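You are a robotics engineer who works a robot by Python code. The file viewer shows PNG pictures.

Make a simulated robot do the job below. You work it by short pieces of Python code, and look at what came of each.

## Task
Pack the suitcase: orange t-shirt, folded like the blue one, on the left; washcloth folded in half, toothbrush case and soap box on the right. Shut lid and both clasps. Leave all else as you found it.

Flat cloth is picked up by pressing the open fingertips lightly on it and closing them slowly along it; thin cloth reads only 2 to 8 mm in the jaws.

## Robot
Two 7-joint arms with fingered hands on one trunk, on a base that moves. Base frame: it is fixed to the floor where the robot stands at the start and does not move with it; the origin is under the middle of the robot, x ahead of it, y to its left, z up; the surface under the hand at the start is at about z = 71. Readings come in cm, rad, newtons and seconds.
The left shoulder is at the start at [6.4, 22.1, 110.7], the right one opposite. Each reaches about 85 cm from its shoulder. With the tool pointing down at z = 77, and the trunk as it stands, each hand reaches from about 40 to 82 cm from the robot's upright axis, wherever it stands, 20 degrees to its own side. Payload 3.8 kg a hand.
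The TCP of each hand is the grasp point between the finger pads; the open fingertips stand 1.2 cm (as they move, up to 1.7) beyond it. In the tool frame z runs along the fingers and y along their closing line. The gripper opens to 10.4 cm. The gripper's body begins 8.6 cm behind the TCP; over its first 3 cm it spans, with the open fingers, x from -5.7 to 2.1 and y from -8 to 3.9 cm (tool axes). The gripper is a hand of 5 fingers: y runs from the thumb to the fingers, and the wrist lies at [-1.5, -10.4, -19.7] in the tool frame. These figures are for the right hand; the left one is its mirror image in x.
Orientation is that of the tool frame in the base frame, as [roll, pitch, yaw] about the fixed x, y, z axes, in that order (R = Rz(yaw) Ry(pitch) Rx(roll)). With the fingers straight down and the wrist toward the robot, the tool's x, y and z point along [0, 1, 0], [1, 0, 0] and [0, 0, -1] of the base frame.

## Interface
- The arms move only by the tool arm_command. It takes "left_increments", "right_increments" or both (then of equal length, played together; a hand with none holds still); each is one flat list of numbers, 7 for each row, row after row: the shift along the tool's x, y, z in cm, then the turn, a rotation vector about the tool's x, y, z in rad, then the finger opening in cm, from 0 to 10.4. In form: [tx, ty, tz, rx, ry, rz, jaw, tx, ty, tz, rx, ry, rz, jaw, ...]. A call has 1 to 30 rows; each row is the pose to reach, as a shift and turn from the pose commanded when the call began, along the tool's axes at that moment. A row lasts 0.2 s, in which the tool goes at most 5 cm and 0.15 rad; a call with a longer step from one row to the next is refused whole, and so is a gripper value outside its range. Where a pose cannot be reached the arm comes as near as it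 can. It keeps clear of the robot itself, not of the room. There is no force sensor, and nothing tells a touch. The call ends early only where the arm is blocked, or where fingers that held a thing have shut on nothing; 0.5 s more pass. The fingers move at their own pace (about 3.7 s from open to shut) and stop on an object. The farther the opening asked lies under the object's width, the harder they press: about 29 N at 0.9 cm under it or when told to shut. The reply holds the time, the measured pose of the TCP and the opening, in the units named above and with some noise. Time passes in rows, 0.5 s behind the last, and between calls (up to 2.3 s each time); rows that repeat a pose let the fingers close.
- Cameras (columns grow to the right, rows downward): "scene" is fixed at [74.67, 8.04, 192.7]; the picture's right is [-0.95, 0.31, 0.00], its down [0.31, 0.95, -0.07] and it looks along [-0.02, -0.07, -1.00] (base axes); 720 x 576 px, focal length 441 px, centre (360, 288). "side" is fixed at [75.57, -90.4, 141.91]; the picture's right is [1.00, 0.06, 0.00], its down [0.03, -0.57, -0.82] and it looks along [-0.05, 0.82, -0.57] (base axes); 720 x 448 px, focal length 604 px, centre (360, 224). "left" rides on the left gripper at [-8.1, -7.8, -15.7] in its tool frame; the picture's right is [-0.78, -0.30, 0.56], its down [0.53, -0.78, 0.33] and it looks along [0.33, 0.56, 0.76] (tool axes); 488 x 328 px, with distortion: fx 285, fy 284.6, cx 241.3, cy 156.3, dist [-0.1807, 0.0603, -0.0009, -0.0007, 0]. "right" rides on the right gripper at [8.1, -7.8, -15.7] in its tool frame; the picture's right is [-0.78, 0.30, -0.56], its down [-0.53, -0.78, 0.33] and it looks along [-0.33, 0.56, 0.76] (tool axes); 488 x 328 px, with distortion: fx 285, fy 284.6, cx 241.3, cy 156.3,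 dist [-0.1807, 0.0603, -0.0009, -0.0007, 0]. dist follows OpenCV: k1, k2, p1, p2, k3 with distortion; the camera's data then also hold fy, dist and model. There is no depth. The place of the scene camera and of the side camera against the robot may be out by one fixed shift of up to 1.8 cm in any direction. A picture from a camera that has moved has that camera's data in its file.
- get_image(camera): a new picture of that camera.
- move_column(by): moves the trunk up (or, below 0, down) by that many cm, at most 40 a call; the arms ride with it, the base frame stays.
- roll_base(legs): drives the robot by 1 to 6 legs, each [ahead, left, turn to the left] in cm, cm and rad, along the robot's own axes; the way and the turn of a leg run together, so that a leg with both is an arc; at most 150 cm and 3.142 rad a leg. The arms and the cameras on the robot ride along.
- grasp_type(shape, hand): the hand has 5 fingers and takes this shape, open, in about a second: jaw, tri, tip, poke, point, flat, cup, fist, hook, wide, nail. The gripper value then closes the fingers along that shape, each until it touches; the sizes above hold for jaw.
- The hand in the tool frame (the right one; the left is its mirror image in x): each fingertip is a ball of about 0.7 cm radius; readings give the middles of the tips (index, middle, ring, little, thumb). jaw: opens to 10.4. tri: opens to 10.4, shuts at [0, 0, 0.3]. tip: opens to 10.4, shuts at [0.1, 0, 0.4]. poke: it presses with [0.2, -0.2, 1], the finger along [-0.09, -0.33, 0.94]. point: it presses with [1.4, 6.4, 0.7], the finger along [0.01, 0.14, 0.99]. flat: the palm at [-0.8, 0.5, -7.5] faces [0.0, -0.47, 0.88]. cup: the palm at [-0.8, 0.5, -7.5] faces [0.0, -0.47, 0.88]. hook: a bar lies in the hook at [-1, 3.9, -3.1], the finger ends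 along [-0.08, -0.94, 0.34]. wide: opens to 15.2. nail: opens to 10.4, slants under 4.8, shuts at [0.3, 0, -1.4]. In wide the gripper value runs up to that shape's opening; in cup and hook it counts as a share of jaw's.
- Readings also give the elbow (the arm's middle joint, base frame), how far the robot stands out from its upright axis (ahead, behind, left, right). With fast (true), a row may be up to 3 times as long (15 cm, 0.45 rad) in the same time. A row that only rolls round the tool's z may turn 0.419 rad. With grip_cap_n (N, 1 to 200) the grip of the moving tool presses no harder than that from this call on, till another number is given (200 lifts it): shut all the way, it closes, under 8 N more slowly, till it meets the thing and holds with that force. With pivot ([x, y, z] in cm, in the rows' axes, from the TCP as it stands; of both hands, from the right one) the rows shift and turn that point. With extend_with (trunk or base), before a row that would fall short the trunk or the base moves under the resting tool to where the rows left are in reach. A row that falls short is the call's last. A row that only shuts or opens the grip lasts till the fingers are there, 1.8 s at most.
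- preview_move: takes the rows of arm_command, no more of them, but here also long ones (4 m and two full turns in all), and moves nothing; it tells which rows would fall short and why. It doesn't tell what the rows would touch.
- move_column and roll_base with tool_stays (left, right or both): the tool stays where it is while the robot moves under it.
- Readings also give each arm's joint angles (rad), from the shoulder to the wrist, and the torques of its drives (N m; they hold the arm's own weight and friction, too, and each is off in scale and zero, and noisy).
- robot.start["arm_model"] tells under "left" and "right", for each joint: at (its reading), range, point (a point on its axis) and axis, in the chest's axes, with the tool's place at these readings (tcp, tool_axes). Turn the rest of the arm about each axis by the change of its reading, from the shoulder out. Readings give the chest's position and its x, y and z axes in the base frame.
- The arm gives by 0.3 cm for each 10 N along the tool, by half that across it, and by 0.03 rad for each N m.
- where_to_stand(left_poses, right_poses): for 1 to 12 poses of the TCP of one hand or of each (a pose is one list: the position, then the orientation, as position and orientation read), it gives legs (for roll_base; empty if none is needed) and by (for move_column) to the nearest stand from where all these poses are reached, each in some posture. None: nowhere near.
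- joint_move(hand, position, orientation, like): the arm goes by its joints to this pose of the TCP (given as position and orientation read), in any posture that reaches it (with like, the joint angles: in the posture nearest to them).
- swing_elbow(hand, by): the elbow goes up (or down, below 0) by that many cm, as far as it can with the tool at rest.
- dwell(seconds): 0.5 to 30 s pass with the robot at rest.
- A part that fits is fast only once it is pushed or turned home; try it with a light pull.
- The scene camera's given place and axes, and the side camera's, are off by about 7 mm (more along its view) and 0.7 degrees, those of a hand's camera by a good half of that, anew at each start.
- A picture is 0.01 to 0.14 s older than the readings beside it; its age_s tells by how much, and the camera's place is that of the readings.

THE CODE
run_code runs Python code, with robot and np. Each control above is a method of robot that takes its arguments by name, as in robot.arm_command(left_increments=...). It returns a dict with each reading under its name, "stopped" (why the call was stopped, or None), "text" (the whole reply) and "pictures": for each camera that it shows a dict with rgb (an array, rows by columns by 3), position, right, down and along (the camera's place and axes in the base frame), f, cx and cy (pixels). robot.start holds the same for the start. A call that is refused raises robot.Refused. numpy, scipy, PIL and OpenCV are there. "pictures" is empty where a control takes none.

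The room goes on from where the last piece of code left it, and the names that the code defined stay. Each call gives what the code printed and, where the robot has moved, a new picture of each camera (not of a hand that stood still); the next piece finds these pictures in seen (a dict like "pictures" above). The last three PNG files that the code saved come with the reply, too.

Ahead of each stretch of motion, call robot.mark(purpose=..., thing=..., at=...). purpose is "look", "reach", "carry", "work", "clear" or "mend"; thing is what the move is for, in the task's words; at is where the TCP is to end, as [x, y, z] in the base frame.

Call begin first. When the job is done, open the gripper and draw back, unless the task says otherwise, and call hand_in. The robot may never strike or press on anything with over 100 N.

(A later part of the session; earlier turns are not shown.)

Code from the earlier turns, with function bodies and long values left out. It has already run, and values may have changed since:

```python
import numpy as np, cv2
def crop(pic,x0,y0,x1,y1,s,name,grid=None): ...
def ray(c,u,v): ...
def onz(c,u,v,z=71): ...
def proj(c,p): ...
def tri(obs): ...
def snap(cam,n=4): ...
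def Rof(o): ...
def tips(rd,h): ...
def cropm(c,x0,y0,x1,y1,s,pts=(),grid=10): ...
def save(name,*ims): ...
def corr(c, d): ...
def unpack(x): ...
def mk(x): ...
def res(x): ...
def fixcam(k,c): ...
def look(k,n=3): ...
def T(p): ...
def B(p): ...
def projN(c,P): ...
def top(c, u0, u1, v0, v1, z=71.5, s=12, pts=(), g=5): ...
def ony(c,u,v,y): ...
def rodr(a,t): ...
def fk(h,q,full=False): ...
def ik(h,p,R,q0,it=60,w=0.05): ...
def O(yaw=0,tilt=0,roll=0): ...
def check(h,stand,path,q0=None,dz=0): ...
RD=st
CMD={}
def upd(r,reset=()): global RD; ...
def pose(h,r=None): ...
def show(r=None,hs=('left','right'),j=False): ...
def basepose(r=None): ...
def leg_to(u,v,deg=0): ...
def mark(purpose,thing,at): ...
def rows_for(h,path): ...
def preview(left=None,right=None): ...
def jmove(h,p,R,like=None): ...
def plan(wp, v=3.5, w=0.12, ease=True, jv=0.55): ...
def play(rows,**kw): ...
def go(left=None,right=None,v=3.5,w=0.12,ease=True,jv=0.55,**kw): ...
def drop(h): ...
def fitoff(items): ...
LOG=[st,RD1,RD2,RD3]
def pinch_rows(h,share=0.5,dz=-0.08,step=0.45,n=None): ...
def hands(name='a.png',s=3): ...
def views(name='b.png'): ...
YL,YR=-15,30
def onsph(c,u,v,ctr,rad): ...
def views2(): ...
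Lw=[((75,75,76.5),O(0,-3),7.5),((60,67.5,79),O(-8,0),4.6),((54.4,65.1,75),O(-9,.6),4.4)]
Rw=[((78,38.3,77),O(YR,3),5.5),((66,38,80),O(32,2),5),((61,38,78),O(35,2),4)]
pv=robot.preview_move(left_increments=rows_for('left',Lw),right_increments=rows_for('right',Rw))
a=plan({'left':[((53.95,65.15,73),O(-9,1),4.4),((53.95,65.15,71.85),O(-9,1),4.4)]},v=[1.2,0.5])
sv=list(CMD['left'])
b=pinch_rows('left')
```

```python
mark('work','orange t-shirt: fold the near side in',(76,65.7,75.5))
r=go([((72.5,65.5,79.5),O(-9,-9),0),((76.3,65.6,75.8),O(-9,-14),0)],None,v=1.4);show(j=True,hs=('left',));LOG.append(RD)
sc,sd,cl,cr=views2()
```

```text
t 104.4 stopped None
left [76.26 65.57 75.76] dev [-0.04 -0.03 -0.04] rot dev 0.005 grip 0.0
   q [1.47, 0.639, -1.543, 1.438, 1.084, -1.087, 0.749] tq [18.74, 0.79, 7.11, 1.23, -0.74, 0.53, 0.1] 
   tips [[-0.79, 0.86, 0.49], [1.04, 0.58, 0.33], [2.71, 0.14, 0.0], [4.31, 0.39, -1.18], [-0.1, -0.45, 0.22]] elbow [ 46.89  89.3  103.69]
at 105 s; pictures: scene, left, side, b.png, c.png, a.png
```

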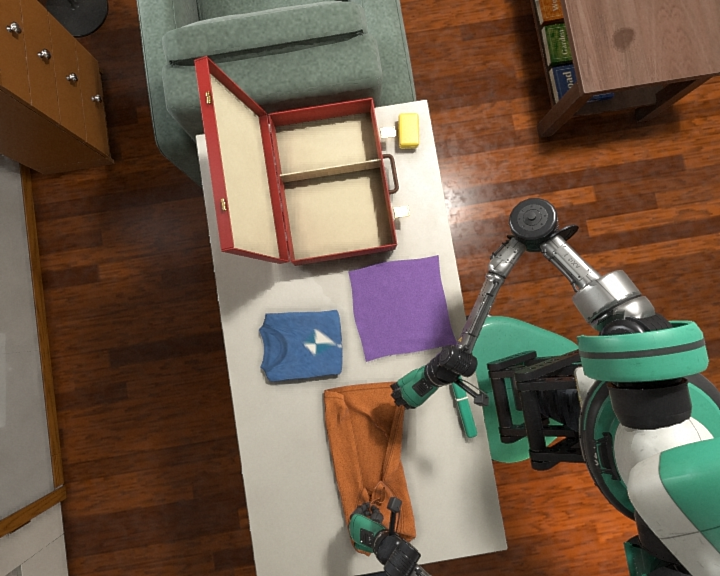

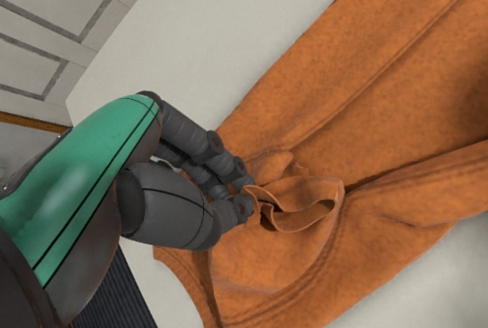

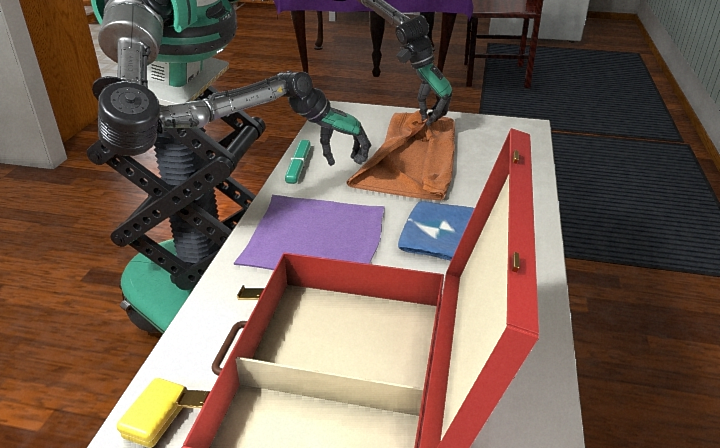

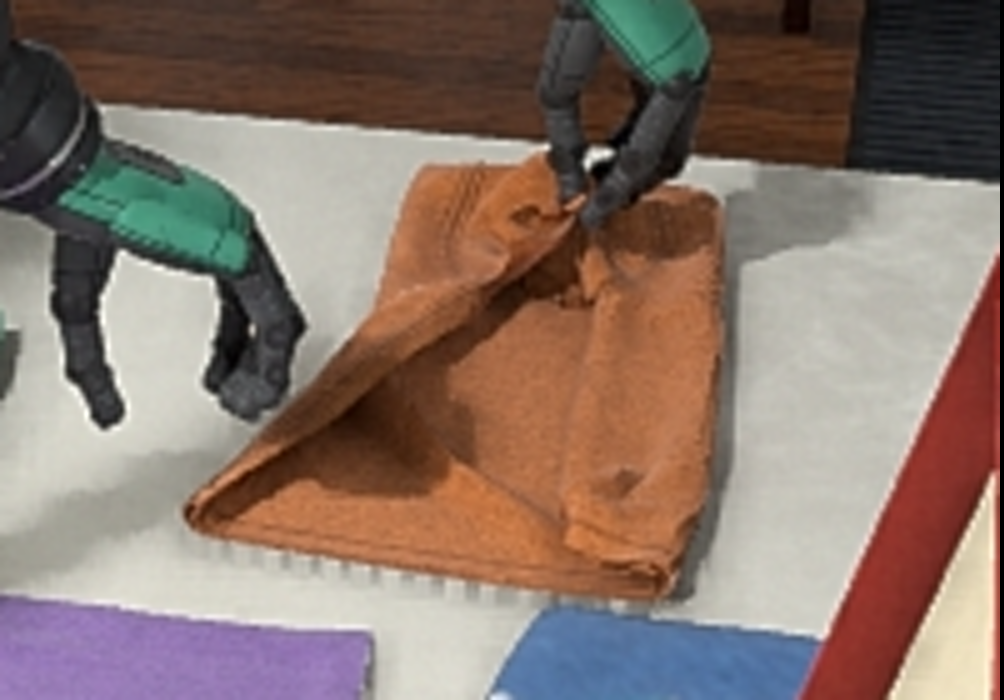

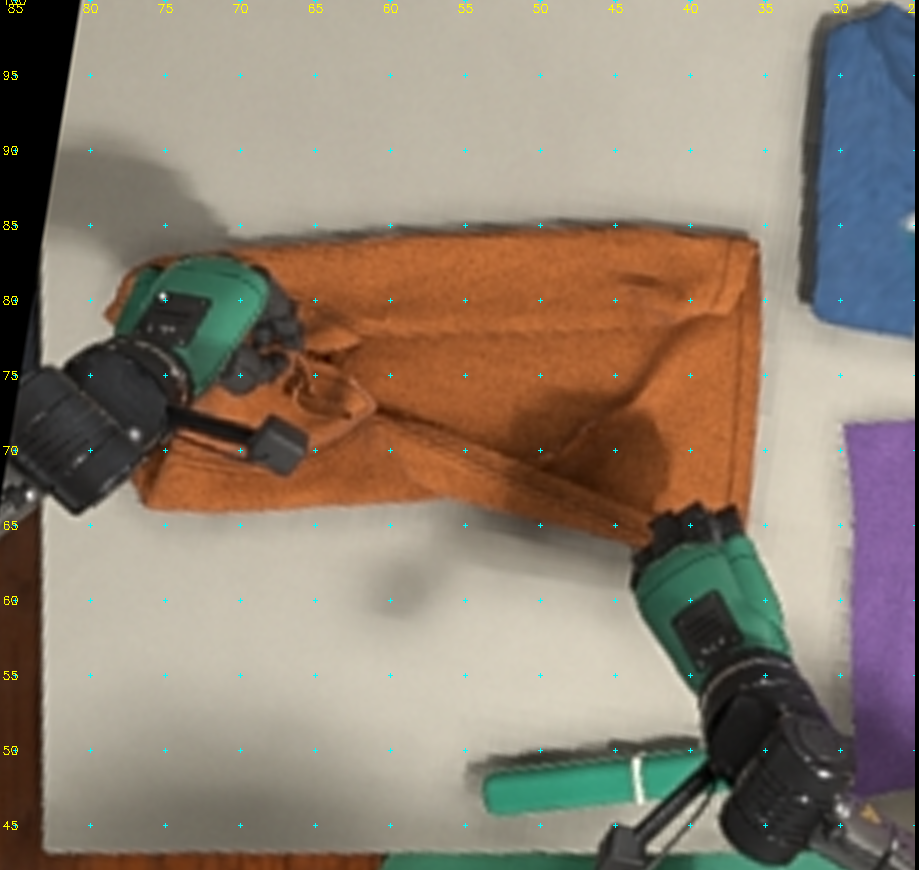

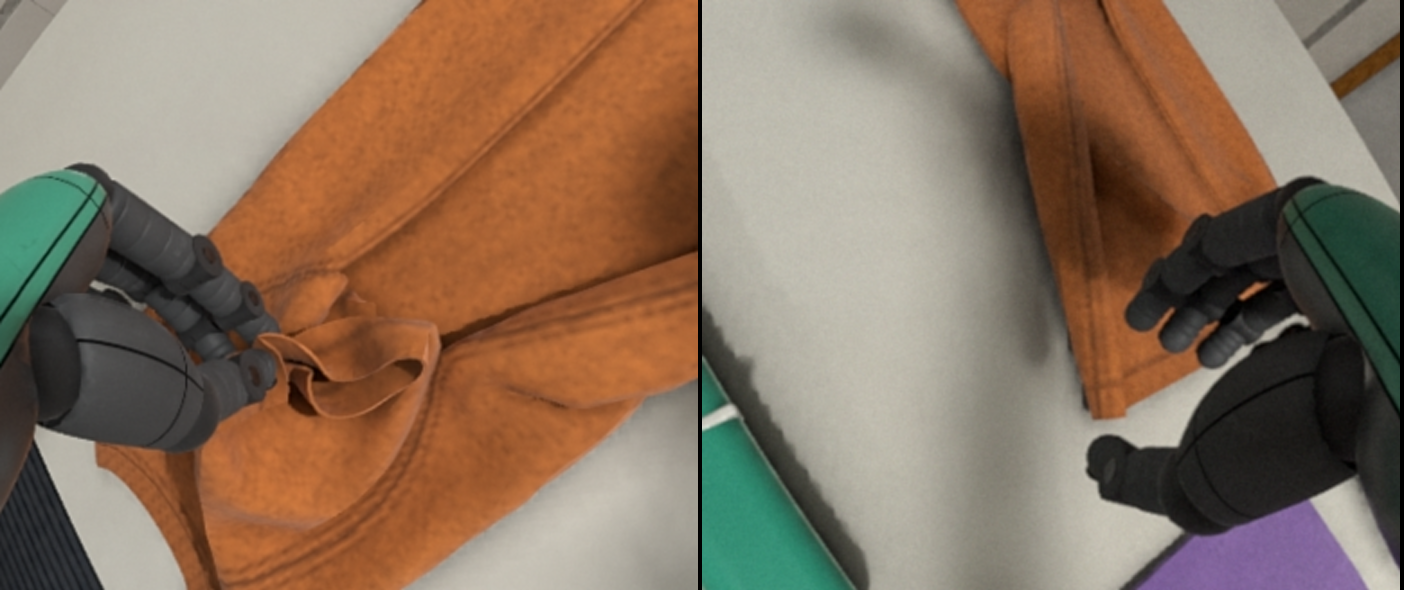

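```python
sd=look('side',4);cr=look('right',4);sc=look('scene',4)
p,e=tri([(sd,347.7,181.5),(cr,227,232)]);print(T(p),e)
save('a.png',cropm(sd,335,135,425,200,8,grid=10),cropm(cr,150,20,280,280,3,grid=20))
# seam line: intersect planes from the two cameras
def plane(c,a,b):
    o,d1=ray(c,*a);o,d2=ray(c,*b);n=np.cross(d1,d2);return n/np.linalg.norm(n),o
n,o=plane(sd,(347.7,180.5),(390,150))
for uv in [(228,228),(223,180),(217,130),(210,80),(203,30)]:
    oc,dc=ray(cr,*uv);print(uv,T(oc+dc*((o-oc)@n)/(dc@n)))
```

```text
[62.26 36.6  72.82] [0.2, 0.2]
(228, 228) [62.49 36.95 73.2 ]
(223, 180) [64.2  40.5  73.44]
(217, 130) [66.09 44.6  73.66]
(210, 80) [68.19 49.33 73.83]
(203, 30) [70.7  55.02 74.01]
at 105 s; pictures: a.png
```

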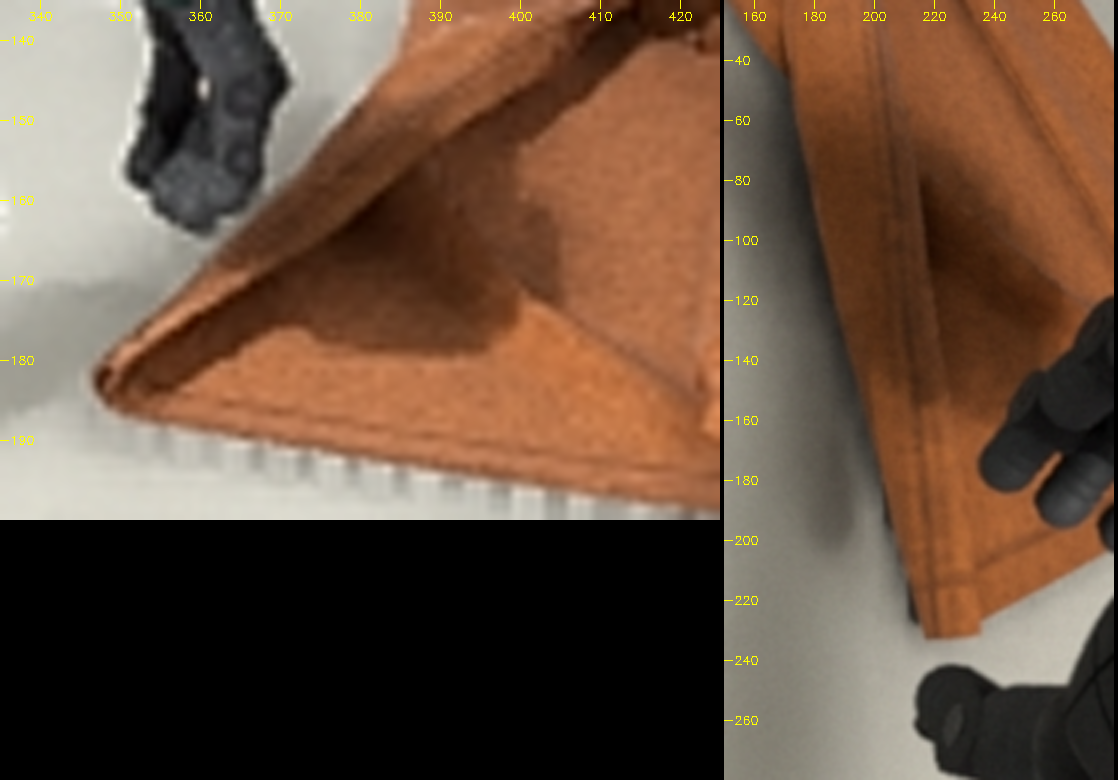

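```python
Rw=[((63.3,39.8,76.5),O(-18,1),3.6),((63.5,40,74.2),O(-20,1),3.6),((63.5,40,72.85),O(-20,1),3.6)]
pv=robot.preview_move(right_increments=rows_for('right',Rw));print(pv['text'])
mark('reach','orange t-shirt near hem corner',Rw[-1][0])
r=go(None,Rw,v=[1.5,1.2,0.6]);show(j=True,hs=('right',));LOG.append(RD)
cr=look('right',2);sd=look('side',2)
save('a.png',cropm(sd,325,135,415,205,8,grid=10),cropm(cr,130,80,330,310,2.6,grid=20))
```

```text
every row is in reach
right fingertips at the last pose, as now bent (base frame): [[71.6, 28.7, 72.6], [70.8, 27.2, 72.5], [70.1, 25.8, 72.9], [69.5, 24.3, 74.1], [66.5, 30.9, 72.6]]
t 108.0 stopped None
right [63.45 40.01 72.83] dev [-0.05  0.01 -0.02] rot dev 0.004 grip 3.59
   q [0.695, 0.667, -1.025, 2.056, 0.12, -1.599, 1.393] tq [10.13, 0.34, 5.65, 3.23, -0.5, 0.44, 0.05] 
   tips [[0.55, 2.47, 0.31], [-1.13, 2.61, 0.41], [-2.73, 2.55, -0.04], [-4.25, 2.75, -1.25], [0.05, -2.58, 0.28]] elbow [35.95 13.93 89.98]
at 108 s; pictures: scene, right, side, a.png
```

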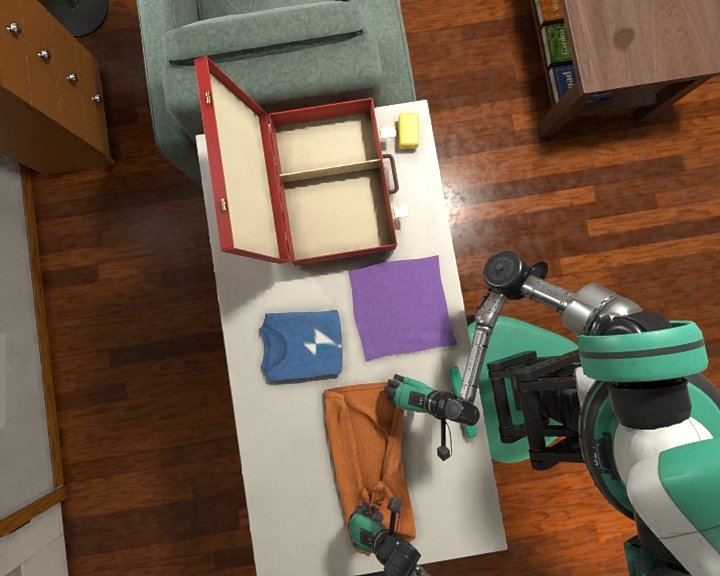

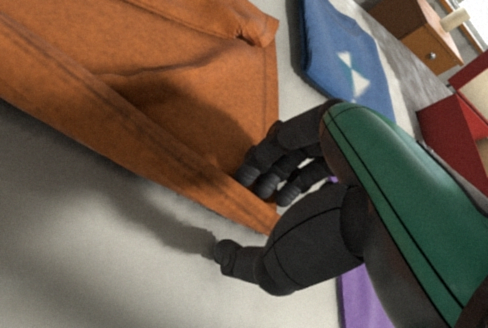

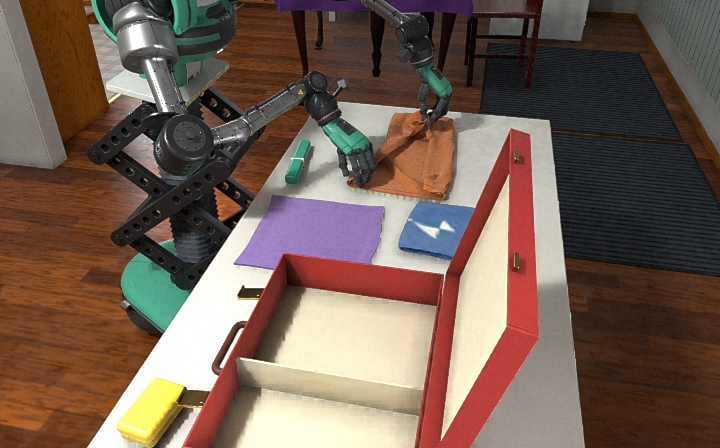

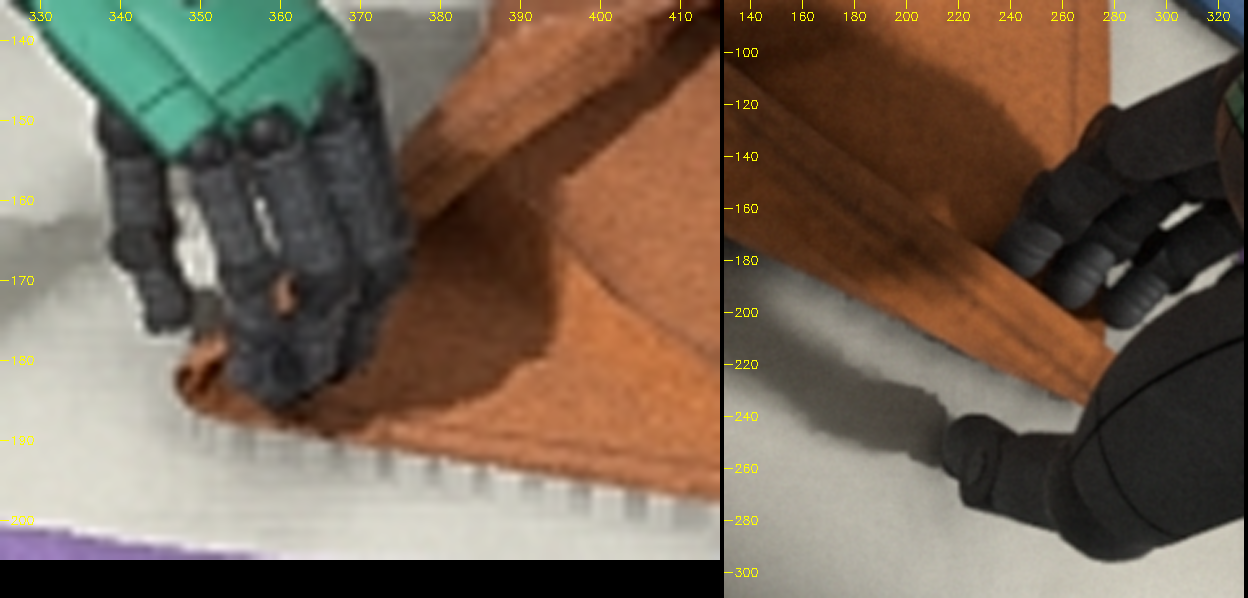

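```python
mark('work','orange t-shirt: fold the near side in at the hem',(71.3,38.3,73.9))
r=play({'right':pinch_rows('right',share=0.15,dz=0.0)},grip_cap_n=14);show(hs=('right',));hands('a.png')
if RD['right_grip_width']>0.15:
    Rw=[((65,39.5,74.8),O(-15,0),0),((68.3,38.7,75.7),O(-6,-6),0),((71.3,38.3,73.9),O(3,-12),0)]
    r=go(None,Rw,v=1.1,w=0.08);show(j=True,hs=('right',));LOG.append(RD)
    sc,sd,cl,cr=views2()
```

```text
t 111.1 stopped None
right [63.88 39.9  72.85] dev [-0.05  0.06  0.  ] rot dev 0.003 grip 0.9
t 113.8 stopped None
right [71.21 38.33 73.96] dev [-0.09  0.03  0.06] rot dev 0.004 grip 0.62
   q [0.923, 0.641, -0.937, 1.691, 0.646, -1.36, 0.763] tq [13.49, 1.65, 7.09, 2.76, -0.13, 0.65, 0.05] 
   tips [[0.75, 1.01, 0.45], [-1.12, 0.86, 0.15], [-2.66, 0.53, -0.05], [-4.22, 0.81, -1.23], [-0.01, -0.41, -0.1]] elbow [40.73 14.52 93.51]
at 115 s; pictures: scene, right, side, b.png, c.png, a.png
```

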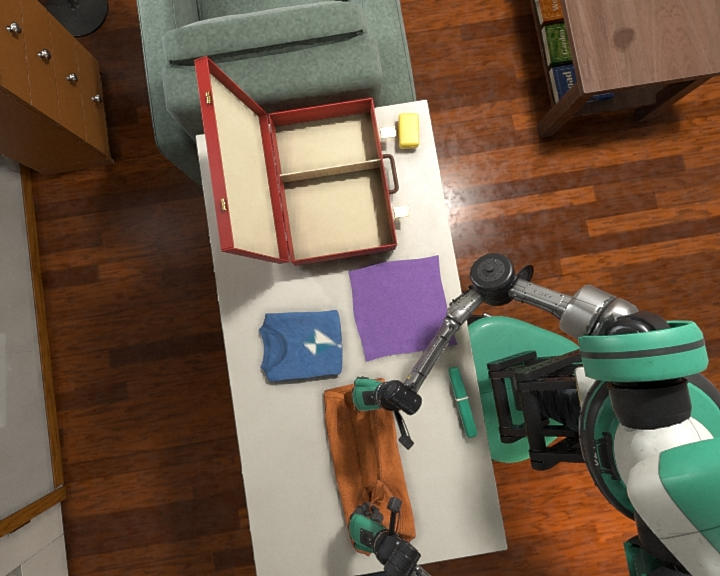

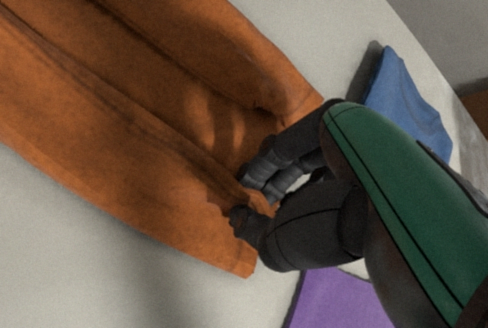

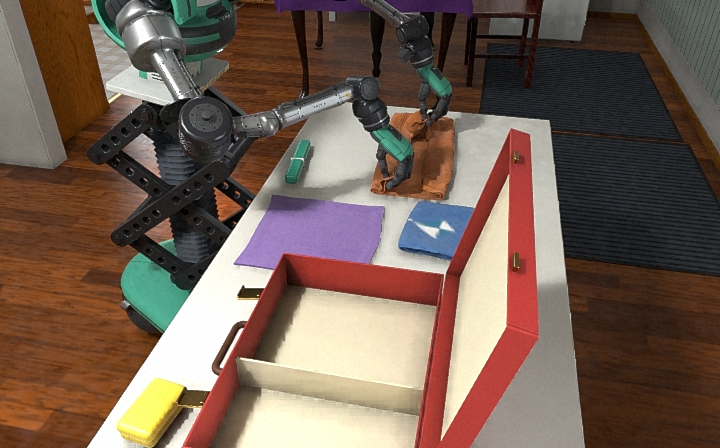

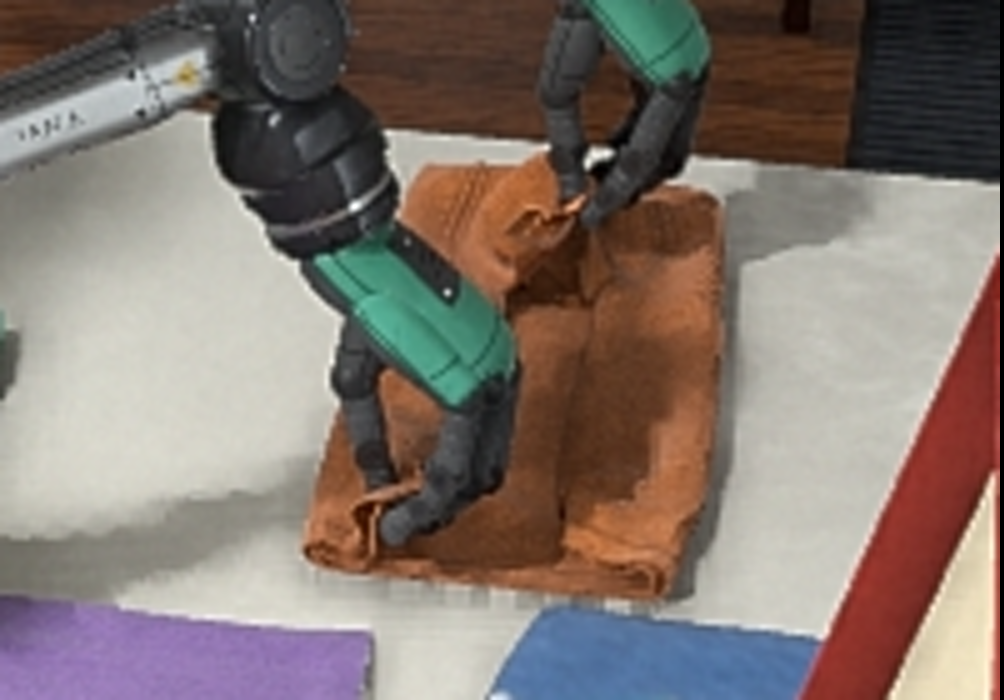

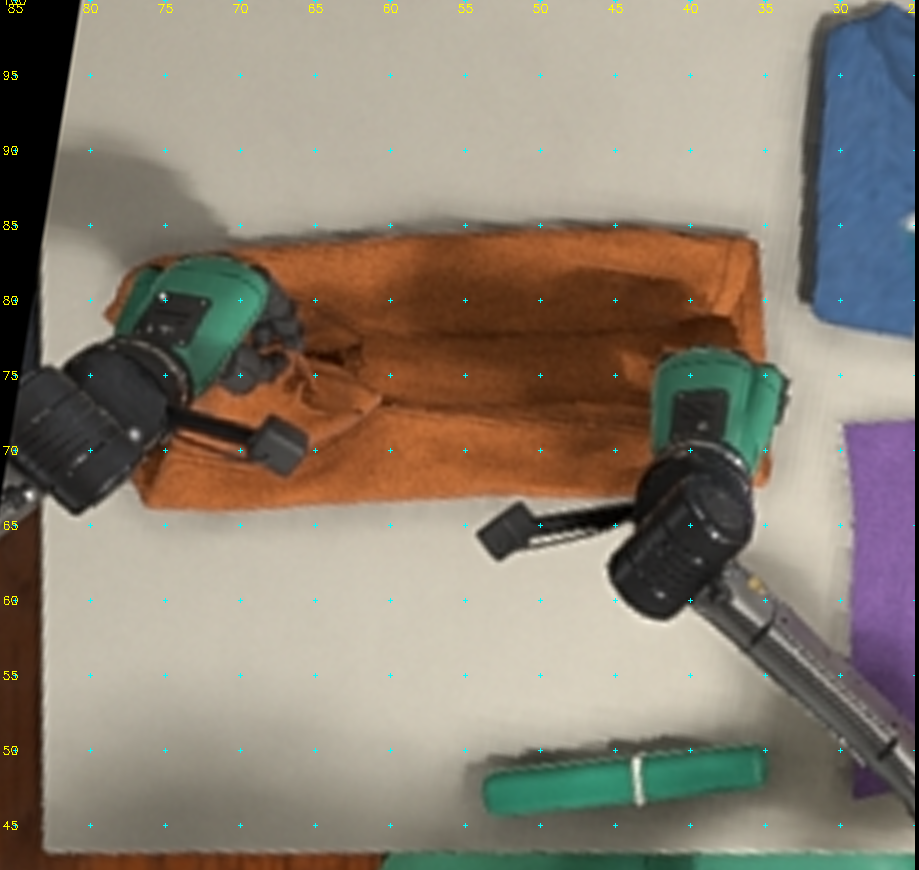

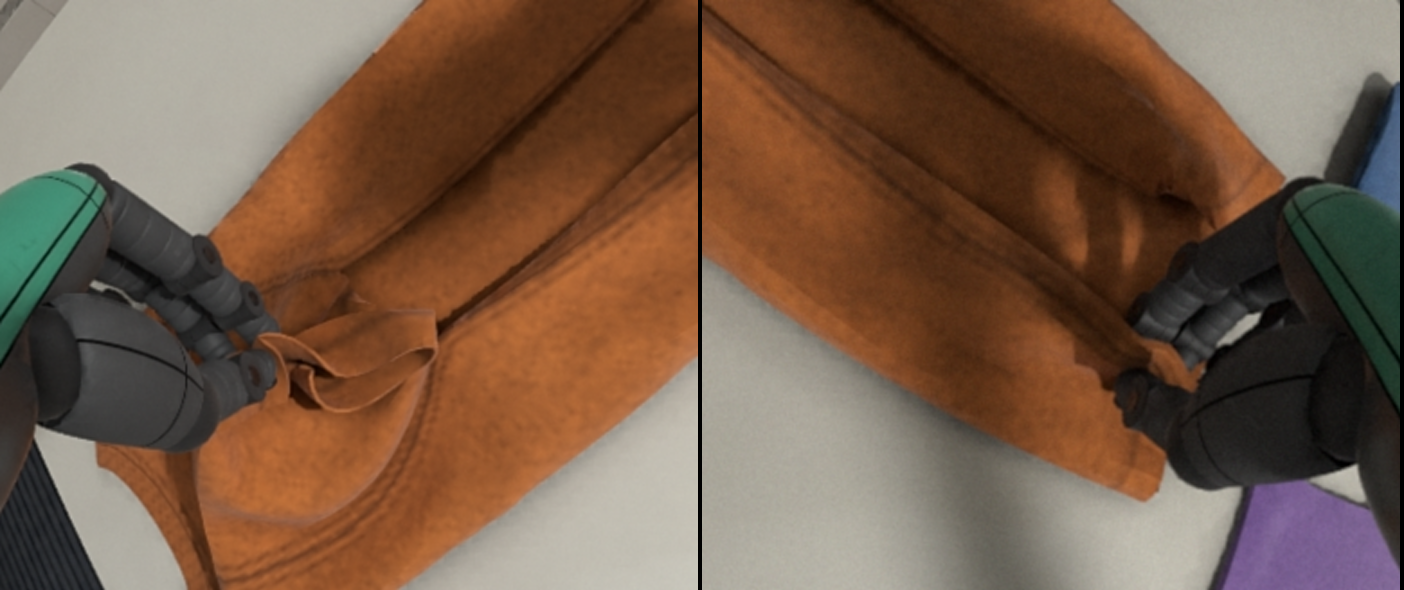

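```python
Lw=[((78.2,65.3,75.6),O(-9,-6),2.8),((81.6,64.9,75.0),O(-9,3),3.6),((81.5,65,80),O(-12,3),4.5)]
Rw=[((73.0,38.4,73.9),O(3,-3),2.8),((76.3,38.5,73.7),O(3,8),3.6),((76,38.3,79),O(8,6),4.5)]
pv=robot.preview_move(left_increments=rows_for('left',Lw),right_increments=rows_for('right',Rw));print(pv['text'])
mark('clear','orange t-shirt: let go of the near flap',Lw[-1][0])
r=go(Lw,Rw,v=[0.8,0.8,1.8],w=0.08);show(j=True);LOG.append(RD)
sc,sd,cl,cr=views2()
```

```text
every row is in reach
left fingertips at the last pose, as now bent (base frame): [[91.3, 50.2, 79.5], [91.7, 52.1, 79.7], [91.9, 53.8, 80.0], [92.5, 55.3, 81.2], [90.3, 51.4, 79.8]]
right fingertips at the last pose, as now bent (base frame): [[82.1, 26.5, 78.8], [81.9, 24.7, 79.0], [81.6, 23.1, 79.1], [81.6, 21.6, 80.3], [80.7, 25.8, 79.0]]
t 120.4 stopped None
left [81.42 65.   80.07] dev [-0.08  0.    0.07] rot dev 0.005 grip 4.29
   q [1.487, 0.691, -1.522, 1.506, 0.873, -0.895, 0.826] tq [19.1, 0.64, 7.58, 0.87, -0.73, 0.56, -0.04] 
   tips [[-0.63, 3.02, 0.49], [1.11, 3.03, 0.42], [2.78, 2.94, -0.03], [4.28, 3.18, -1.16], [-0.05, -3.03, 0.28]] elbow [ 46.29  90.63 104.31]
right [75.93 38.32 78.98] dev [-0.07  0.02 -0.02] rot dev 0.002 grip 4.41
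   q [0.911, 0.71, -0.904, 1.796, 0.489, -1.147, 0.756] tq [13.5, 1.62, 7.31, 2.49, -0.2, 0.82, 0.04] 
   tips [[0.61, 2.9, 0.44], [-1.09, 2.94, 0.36], [-2.69, 3.0, 0.02], [-4.26, 3.19, -1.2], [0.0, -2.98, 0.38]] elbow [39.79 12.74 94.21]
at 120 s; pictures: scene, right, left, side, b.png, c.png, a.png
```

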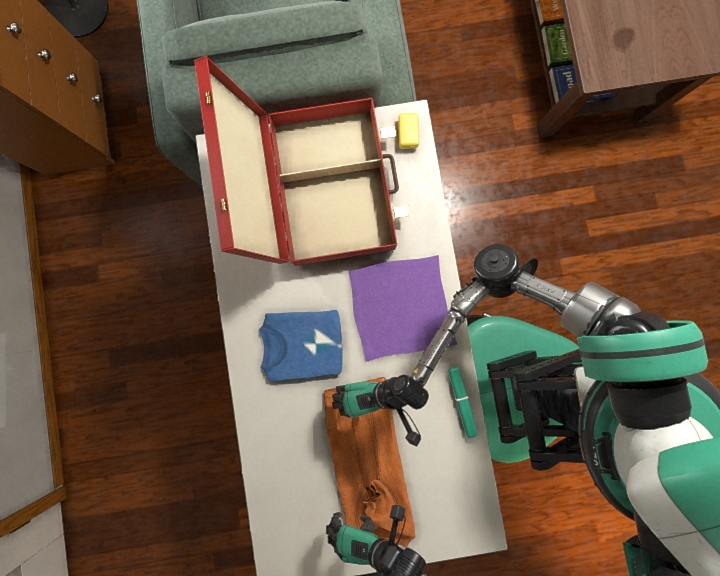

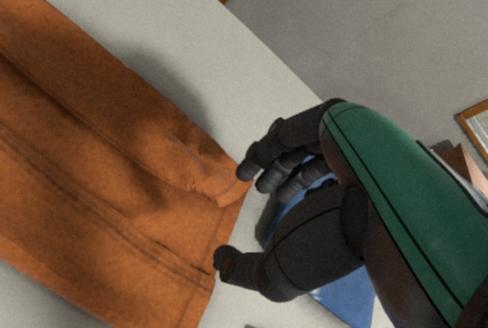

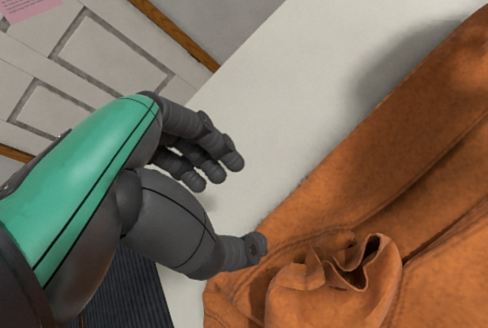

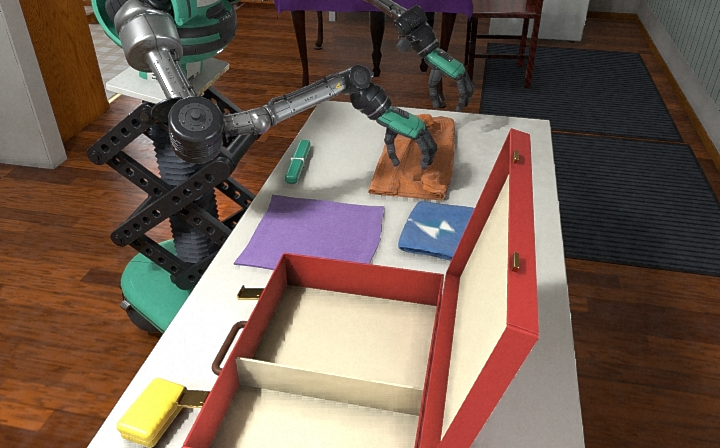

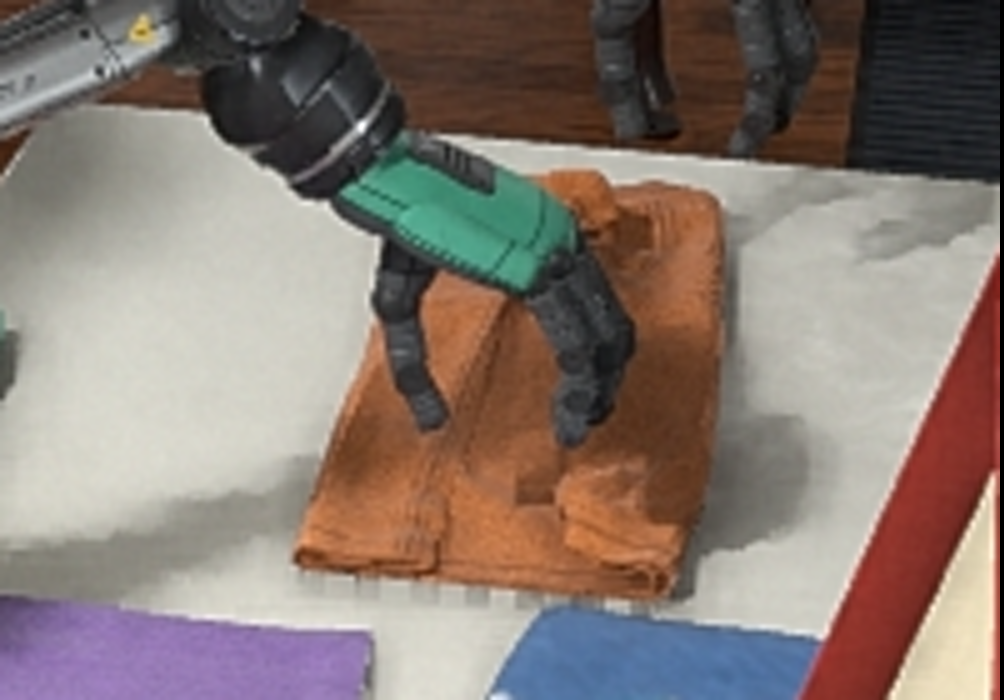

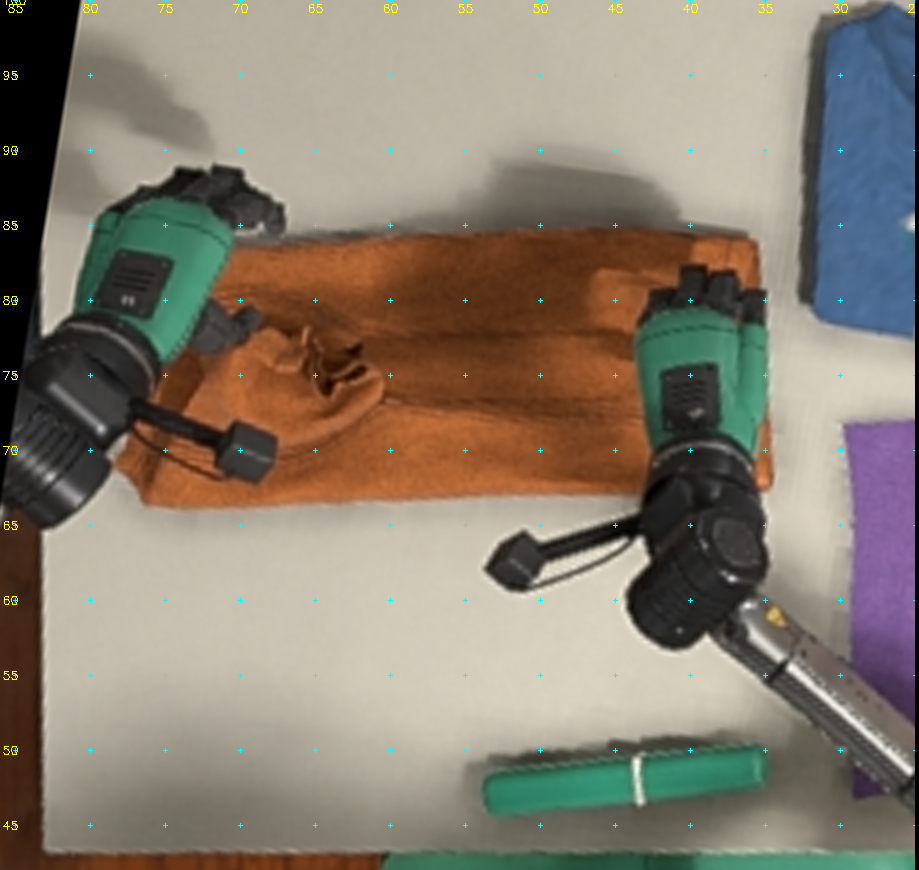

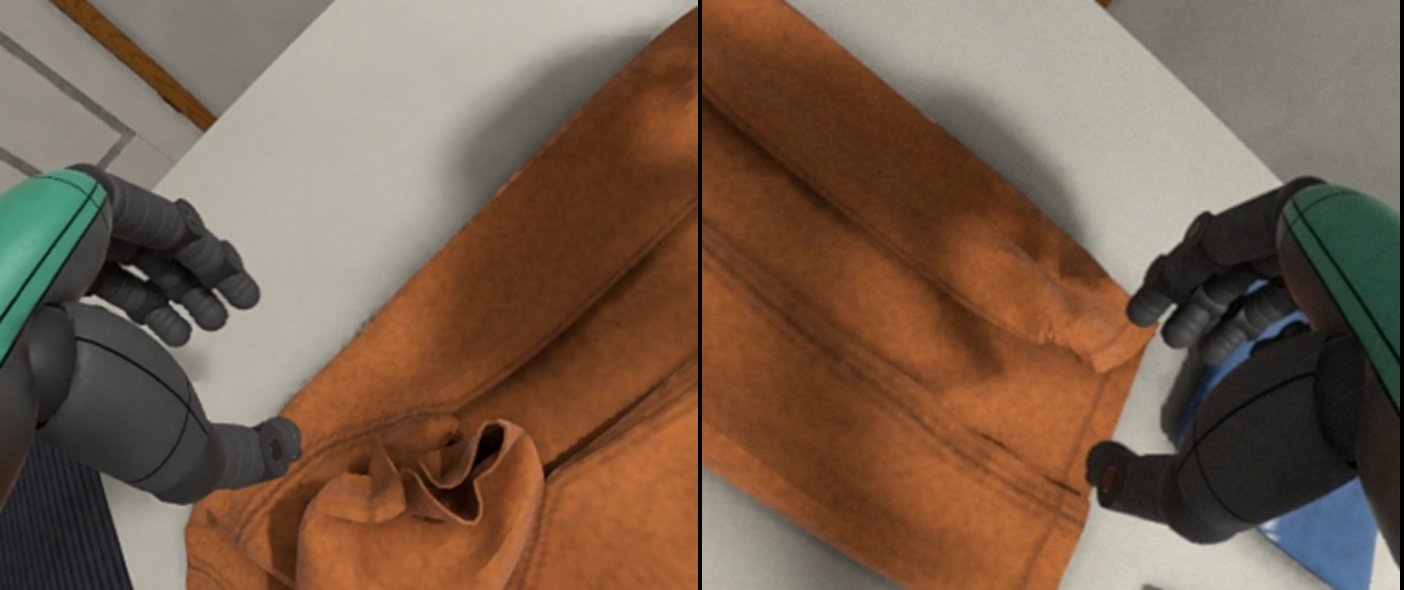

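```python
sc=look('scene',6);cl=look('left',4)
save('a.png',cropm(sc,350,470,410,530,11,grid=5),cropm(cl,240,200,440,328,3.4,grid=10))
for a,b in [((361,290),(379.5,496)),((377,235),(368.5,484)),((312,244),(364.5,499))]:
    p,e=tri([(cl,*a),(sc,*b)]);print(T(p),e)
print(T(cl['position']))
```

```text
[73.43 62.72 76.11] [0.32, 0.32]
[75.77 59.97 74.45] [0.31, 0.31]
[77.66 63.59 74.96] [0.15, 0.15]
[70.97 58.85 94.77]
at 120 s; pictures: a.png
```

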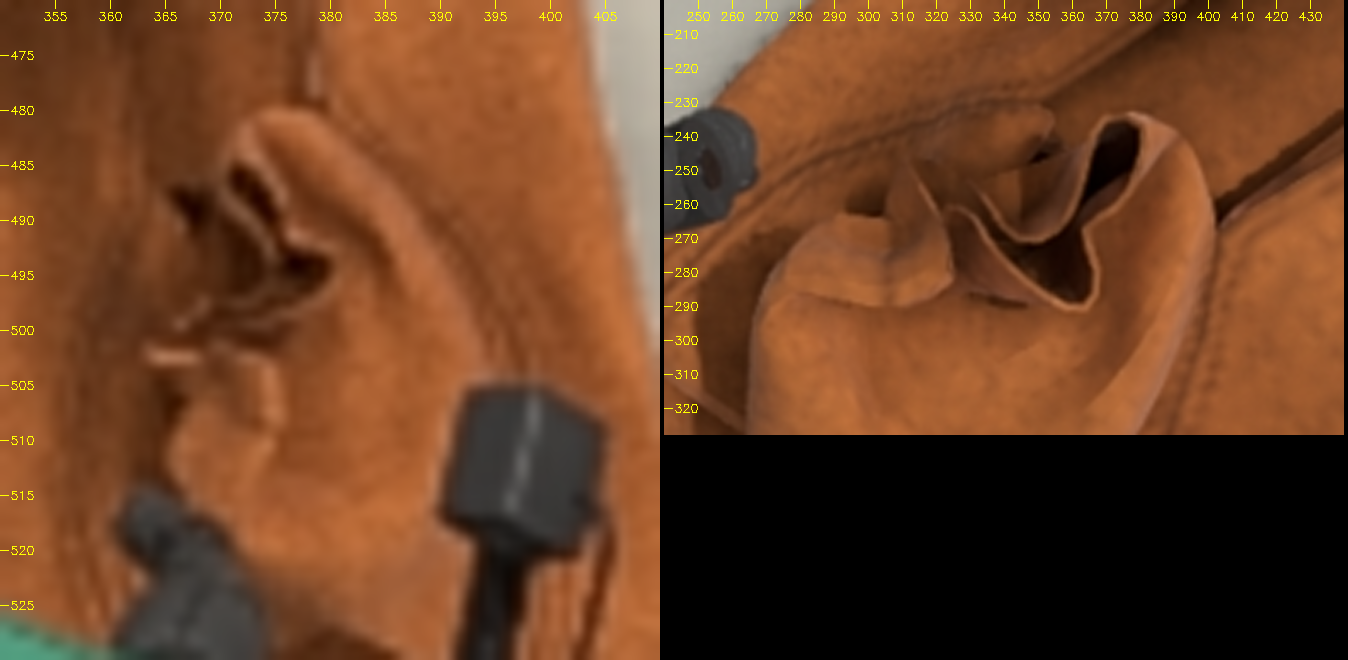

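```python
def at_thumb(P,yaw,tilt,j):
    R=O(yaw,tilt);return (np.array(P,float)+R@np.array([0,(j+1.4)/2,-0.28]),R,j)
Pt=np.array([69.2,62.9,72.05])
Lw=[((74,63.5,80.5),O(-3,8),2.2),at_thumb(Pt+[0,0,5.5],0,12,1.5),at_thumb(Pt+[0,0,1.2],0,12,1.5),at_thumb(Pt,0,12,1.5),at_thumb(Pt,0,9,5),at_thumb(Pt,0,4.5,10),at_thumb(Pt+[0,0,6],0,4.5,9)]
pv=robot.preview_move(left_increments=rows_for('left',Lw));print(pv['text'])
mark('work','orange t-shirt: stroke the sleeves flat',Lw[-1][0])
r=go(Lw[:4],None,v=[2.2,2,1.5,0.5]);show(j=True,hs=('left',))
r=go(Lw[4:6],None,v=1,jv=0.5);show(j=True,hs=('left',))
r=go(Lw[6:],None,v=1.8);LOG.append(RD)
sc,sd,cl,cr=views2()
qL=np.array(RD['left_joint angles']);qR=np.array(RD['right_joint angles'])
for stand,dz in ((basepose(),-8),((16.2,52.2,-10),0),((17.5,50,-6),-6)):
    print(stand,dz)
    check('left',stand,[((82,45,80),O(-40)),((82,37.3,72.2),O(-50)),((81.5,55,89),O(-50)),((80.5,76,74.5),O(-50,15))],qL,dz)
    check('right',stand,[((70,37,80),O(30)),((69.5,36.5,72.8),O(50)),((69,55,89),O(45)),((68,75,74.5),O(45,0))],qR,dz)
```

```text
every row is in reach
left fingertips at the last pose, as now bent (base frame): [[86.2, 49.3, 78.5], [86.5, 51.0, 78.6], [86.7, 52.7, 79.0], [87.1, 54.1, 80.2], [80.4, 50.8, 78.2]]
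t 123.7 stopped None
left [70.49 62.89 72.63] dev [-0.07 -0.01  0.  ] rot dev 0.003 grip 1.44
   q [1.265, 0.784, -1.648, 1.916, 0.182, -1.127, 1.548] tq [13.97, 1.48, 6.56, 2.23, -1.54, -0.16, 0.05] 
   tips [[-0.62, 1.47, 0.42], [1.17, 1.56, 0.31], [2.86, 1.51, 0.02], [4.29, 1.74, -1.21], [-0.03, -1.59, 0.27]] elbow [42.69 92.81 99.7 ]
t 128.1 stopped None
left [74.82 62.91 72.83] dev [-0.04  0.01  0.05] rot dev 0.005 grip 9.55
   q [1.347, 0.688, -1.616, 1.698, 0.469, -1.045, 1.36] tq [16.09, 0.94, 7.25, 1.86, -1.34, 0.13, 0.05] 
   tips [[-0.61, 5.75, 0.29], [1.13, 5.72, 0.43], [2.79, 5.87, 0.06], [4.33, 5.68, -1.82], [-0.05, -5.81, 0.18]] elbow [ 45.08  90.55 100.89]
[16.19 52.19 -0.15] -8
l [82. 45. 80.] err 0.0 0.00 [ 1.61  0.17 -1.41  1.05  1.25 -0.98  0.21] elbow [52. 76. 99.]
l [82.  37.3 72.2] err 0.0 0.00 [ 1.5  -0.22 -1.34  0.48  1.34 -0.84 -0.24] elbow [50. 65. 96.]
l [81.5 55.  89. ] err 0.0 0.00 [ 1.66  0.41 -1.22  1.19  1.45 -1.19 -0.14] elbow [ 50.  83. 101.]
l [80.5 76.  74.5] err 0.0 0.00 [ 1.12  0.9  -0.95  1.32  1.79 -0.84 -0.81] elbow [40. 96. 92.]
r [70. 37. 80.] err 0.0 0.00 [ 1.08  0.92 -0.86  1.97  1.04 -1.23  0.35] elbow [39.  8. 92.]
r [69.5 36.5 72.8] err 0.0 0.00 [ 0.99  0.93 -0.92  1.82  1.26 -1.03 -0.18] elbow [38.  8. 91.]
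r [69. 55. 89.] err 0.0 0.00 [ 1.47  0.46 -1.07  1.77  1.13 -1.38  0.39] elbow [49. 19. 96.]
r [68.  75.  74.5] err 0.0 0.00 [ 1.39 -0.11 -1.38  1.22  0.82 -1.08  0.56] elbow [50. 36. 93.]
(16.2, 52.2, -10) 0
l [82. 45. 80.] err 0.0 0.00 [ 1.49  0.45 -1.47  1.25  1.13 -0.86  0.37] elbow [ 54.  78. 104.]
l [82.  37.3 72.2] err 0.0 0.00 [ 1.35  0.1  -1.4   0.76  1.23 -0.72 -0.05] elbow [ 53.  68. 100.]
l [81.5 55.  89. ] err 0.0 0.00 [ 1.5   0.74 -1.25  1.45  1.39 -1.04 -0.04] elbow [ 52.  86. 106.]
l [80.5 76.  74.5] err 0.0 0.00 [ 0.85  1.12 -0.91  1.35  2.03 -0.64 -1.03] elbow [ 41.  96. 100.]
r [70. 37. 80.] err 0.0 0.00 [ 1.06  0.64 -1.02  1.75  0.91 -1.1   0.23] elbow [36. 11. 96.]
r [69.5 36.5 72.8] err 0.0 0.00 [ 1.02  0.62 -1.08  1.53  1.2  -0.94 -0.35] elbow [35. 11. 95.]
r [69. 55. 89.] err 0.0 0.00 [ 1.36  0.24 -1.17  1.61  1.   -1.24  0.27] elbow [ 45.  20. 100.]
r [68.  75.  74.5] err 2.1 0.03 [ 1.26 -0.38 -1.47  0.82  0.82 -0.86  0.36] elbow [44. 39. 99.]
(17.5, 50, -6) -6
l [82. 45. 80.] err 0.0 0.00 [ 1.57  0.45 -1.44  1.33  1.19 -0.96  0.34] elbow [ 54.  78. 100.]
l [82.  37.3 72.2] err 0.0 0.00 [ 1.43  0.16 -1.4   0.97  1.21 -0.84  0.04] elbow [54. 70. 96.]
l [81.5 55.  89. ] err 0.0 0.00 [ 1.6   0.69 -1.22  1.44  1.45 -1.15 -0.06] elbow [ 52.  85. 102.]
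l [80.5 76.  74.5] err 0.0 0.00 [ 0.99  1.15 -0.94  1.43  1.98 -0.74 -0.92] elbow [40. 96. 96.]
r [70. 37. 80.] err 0.0 0.00 [ 1.11  0.73 -0.96  1.92  0.94 -1.24  0.36] elbow [39.  8. 92.]
r [69.5 36.5 72.8] err 0.0 0.00 [ 1.04  0.75 -1.03  1.76  1.17 -1.03 -0.16] elbow [38.  7. 91.]
r [69. 55. 89.] err 0.0 0.00 [ 1.47  0.28 -1.14  1.69  1.07 -1.34  0.39] elbow [49. 19. 98.]
r [68.  75.  74.5] err 0.0 0.00 [ 1.37 -0.33 -1.44  1.01  0.83 -1.    0.51] elbow [48. 37. 95.]
at 130 s; pictures: scene, left, side, b.png, c.png, a.png
```

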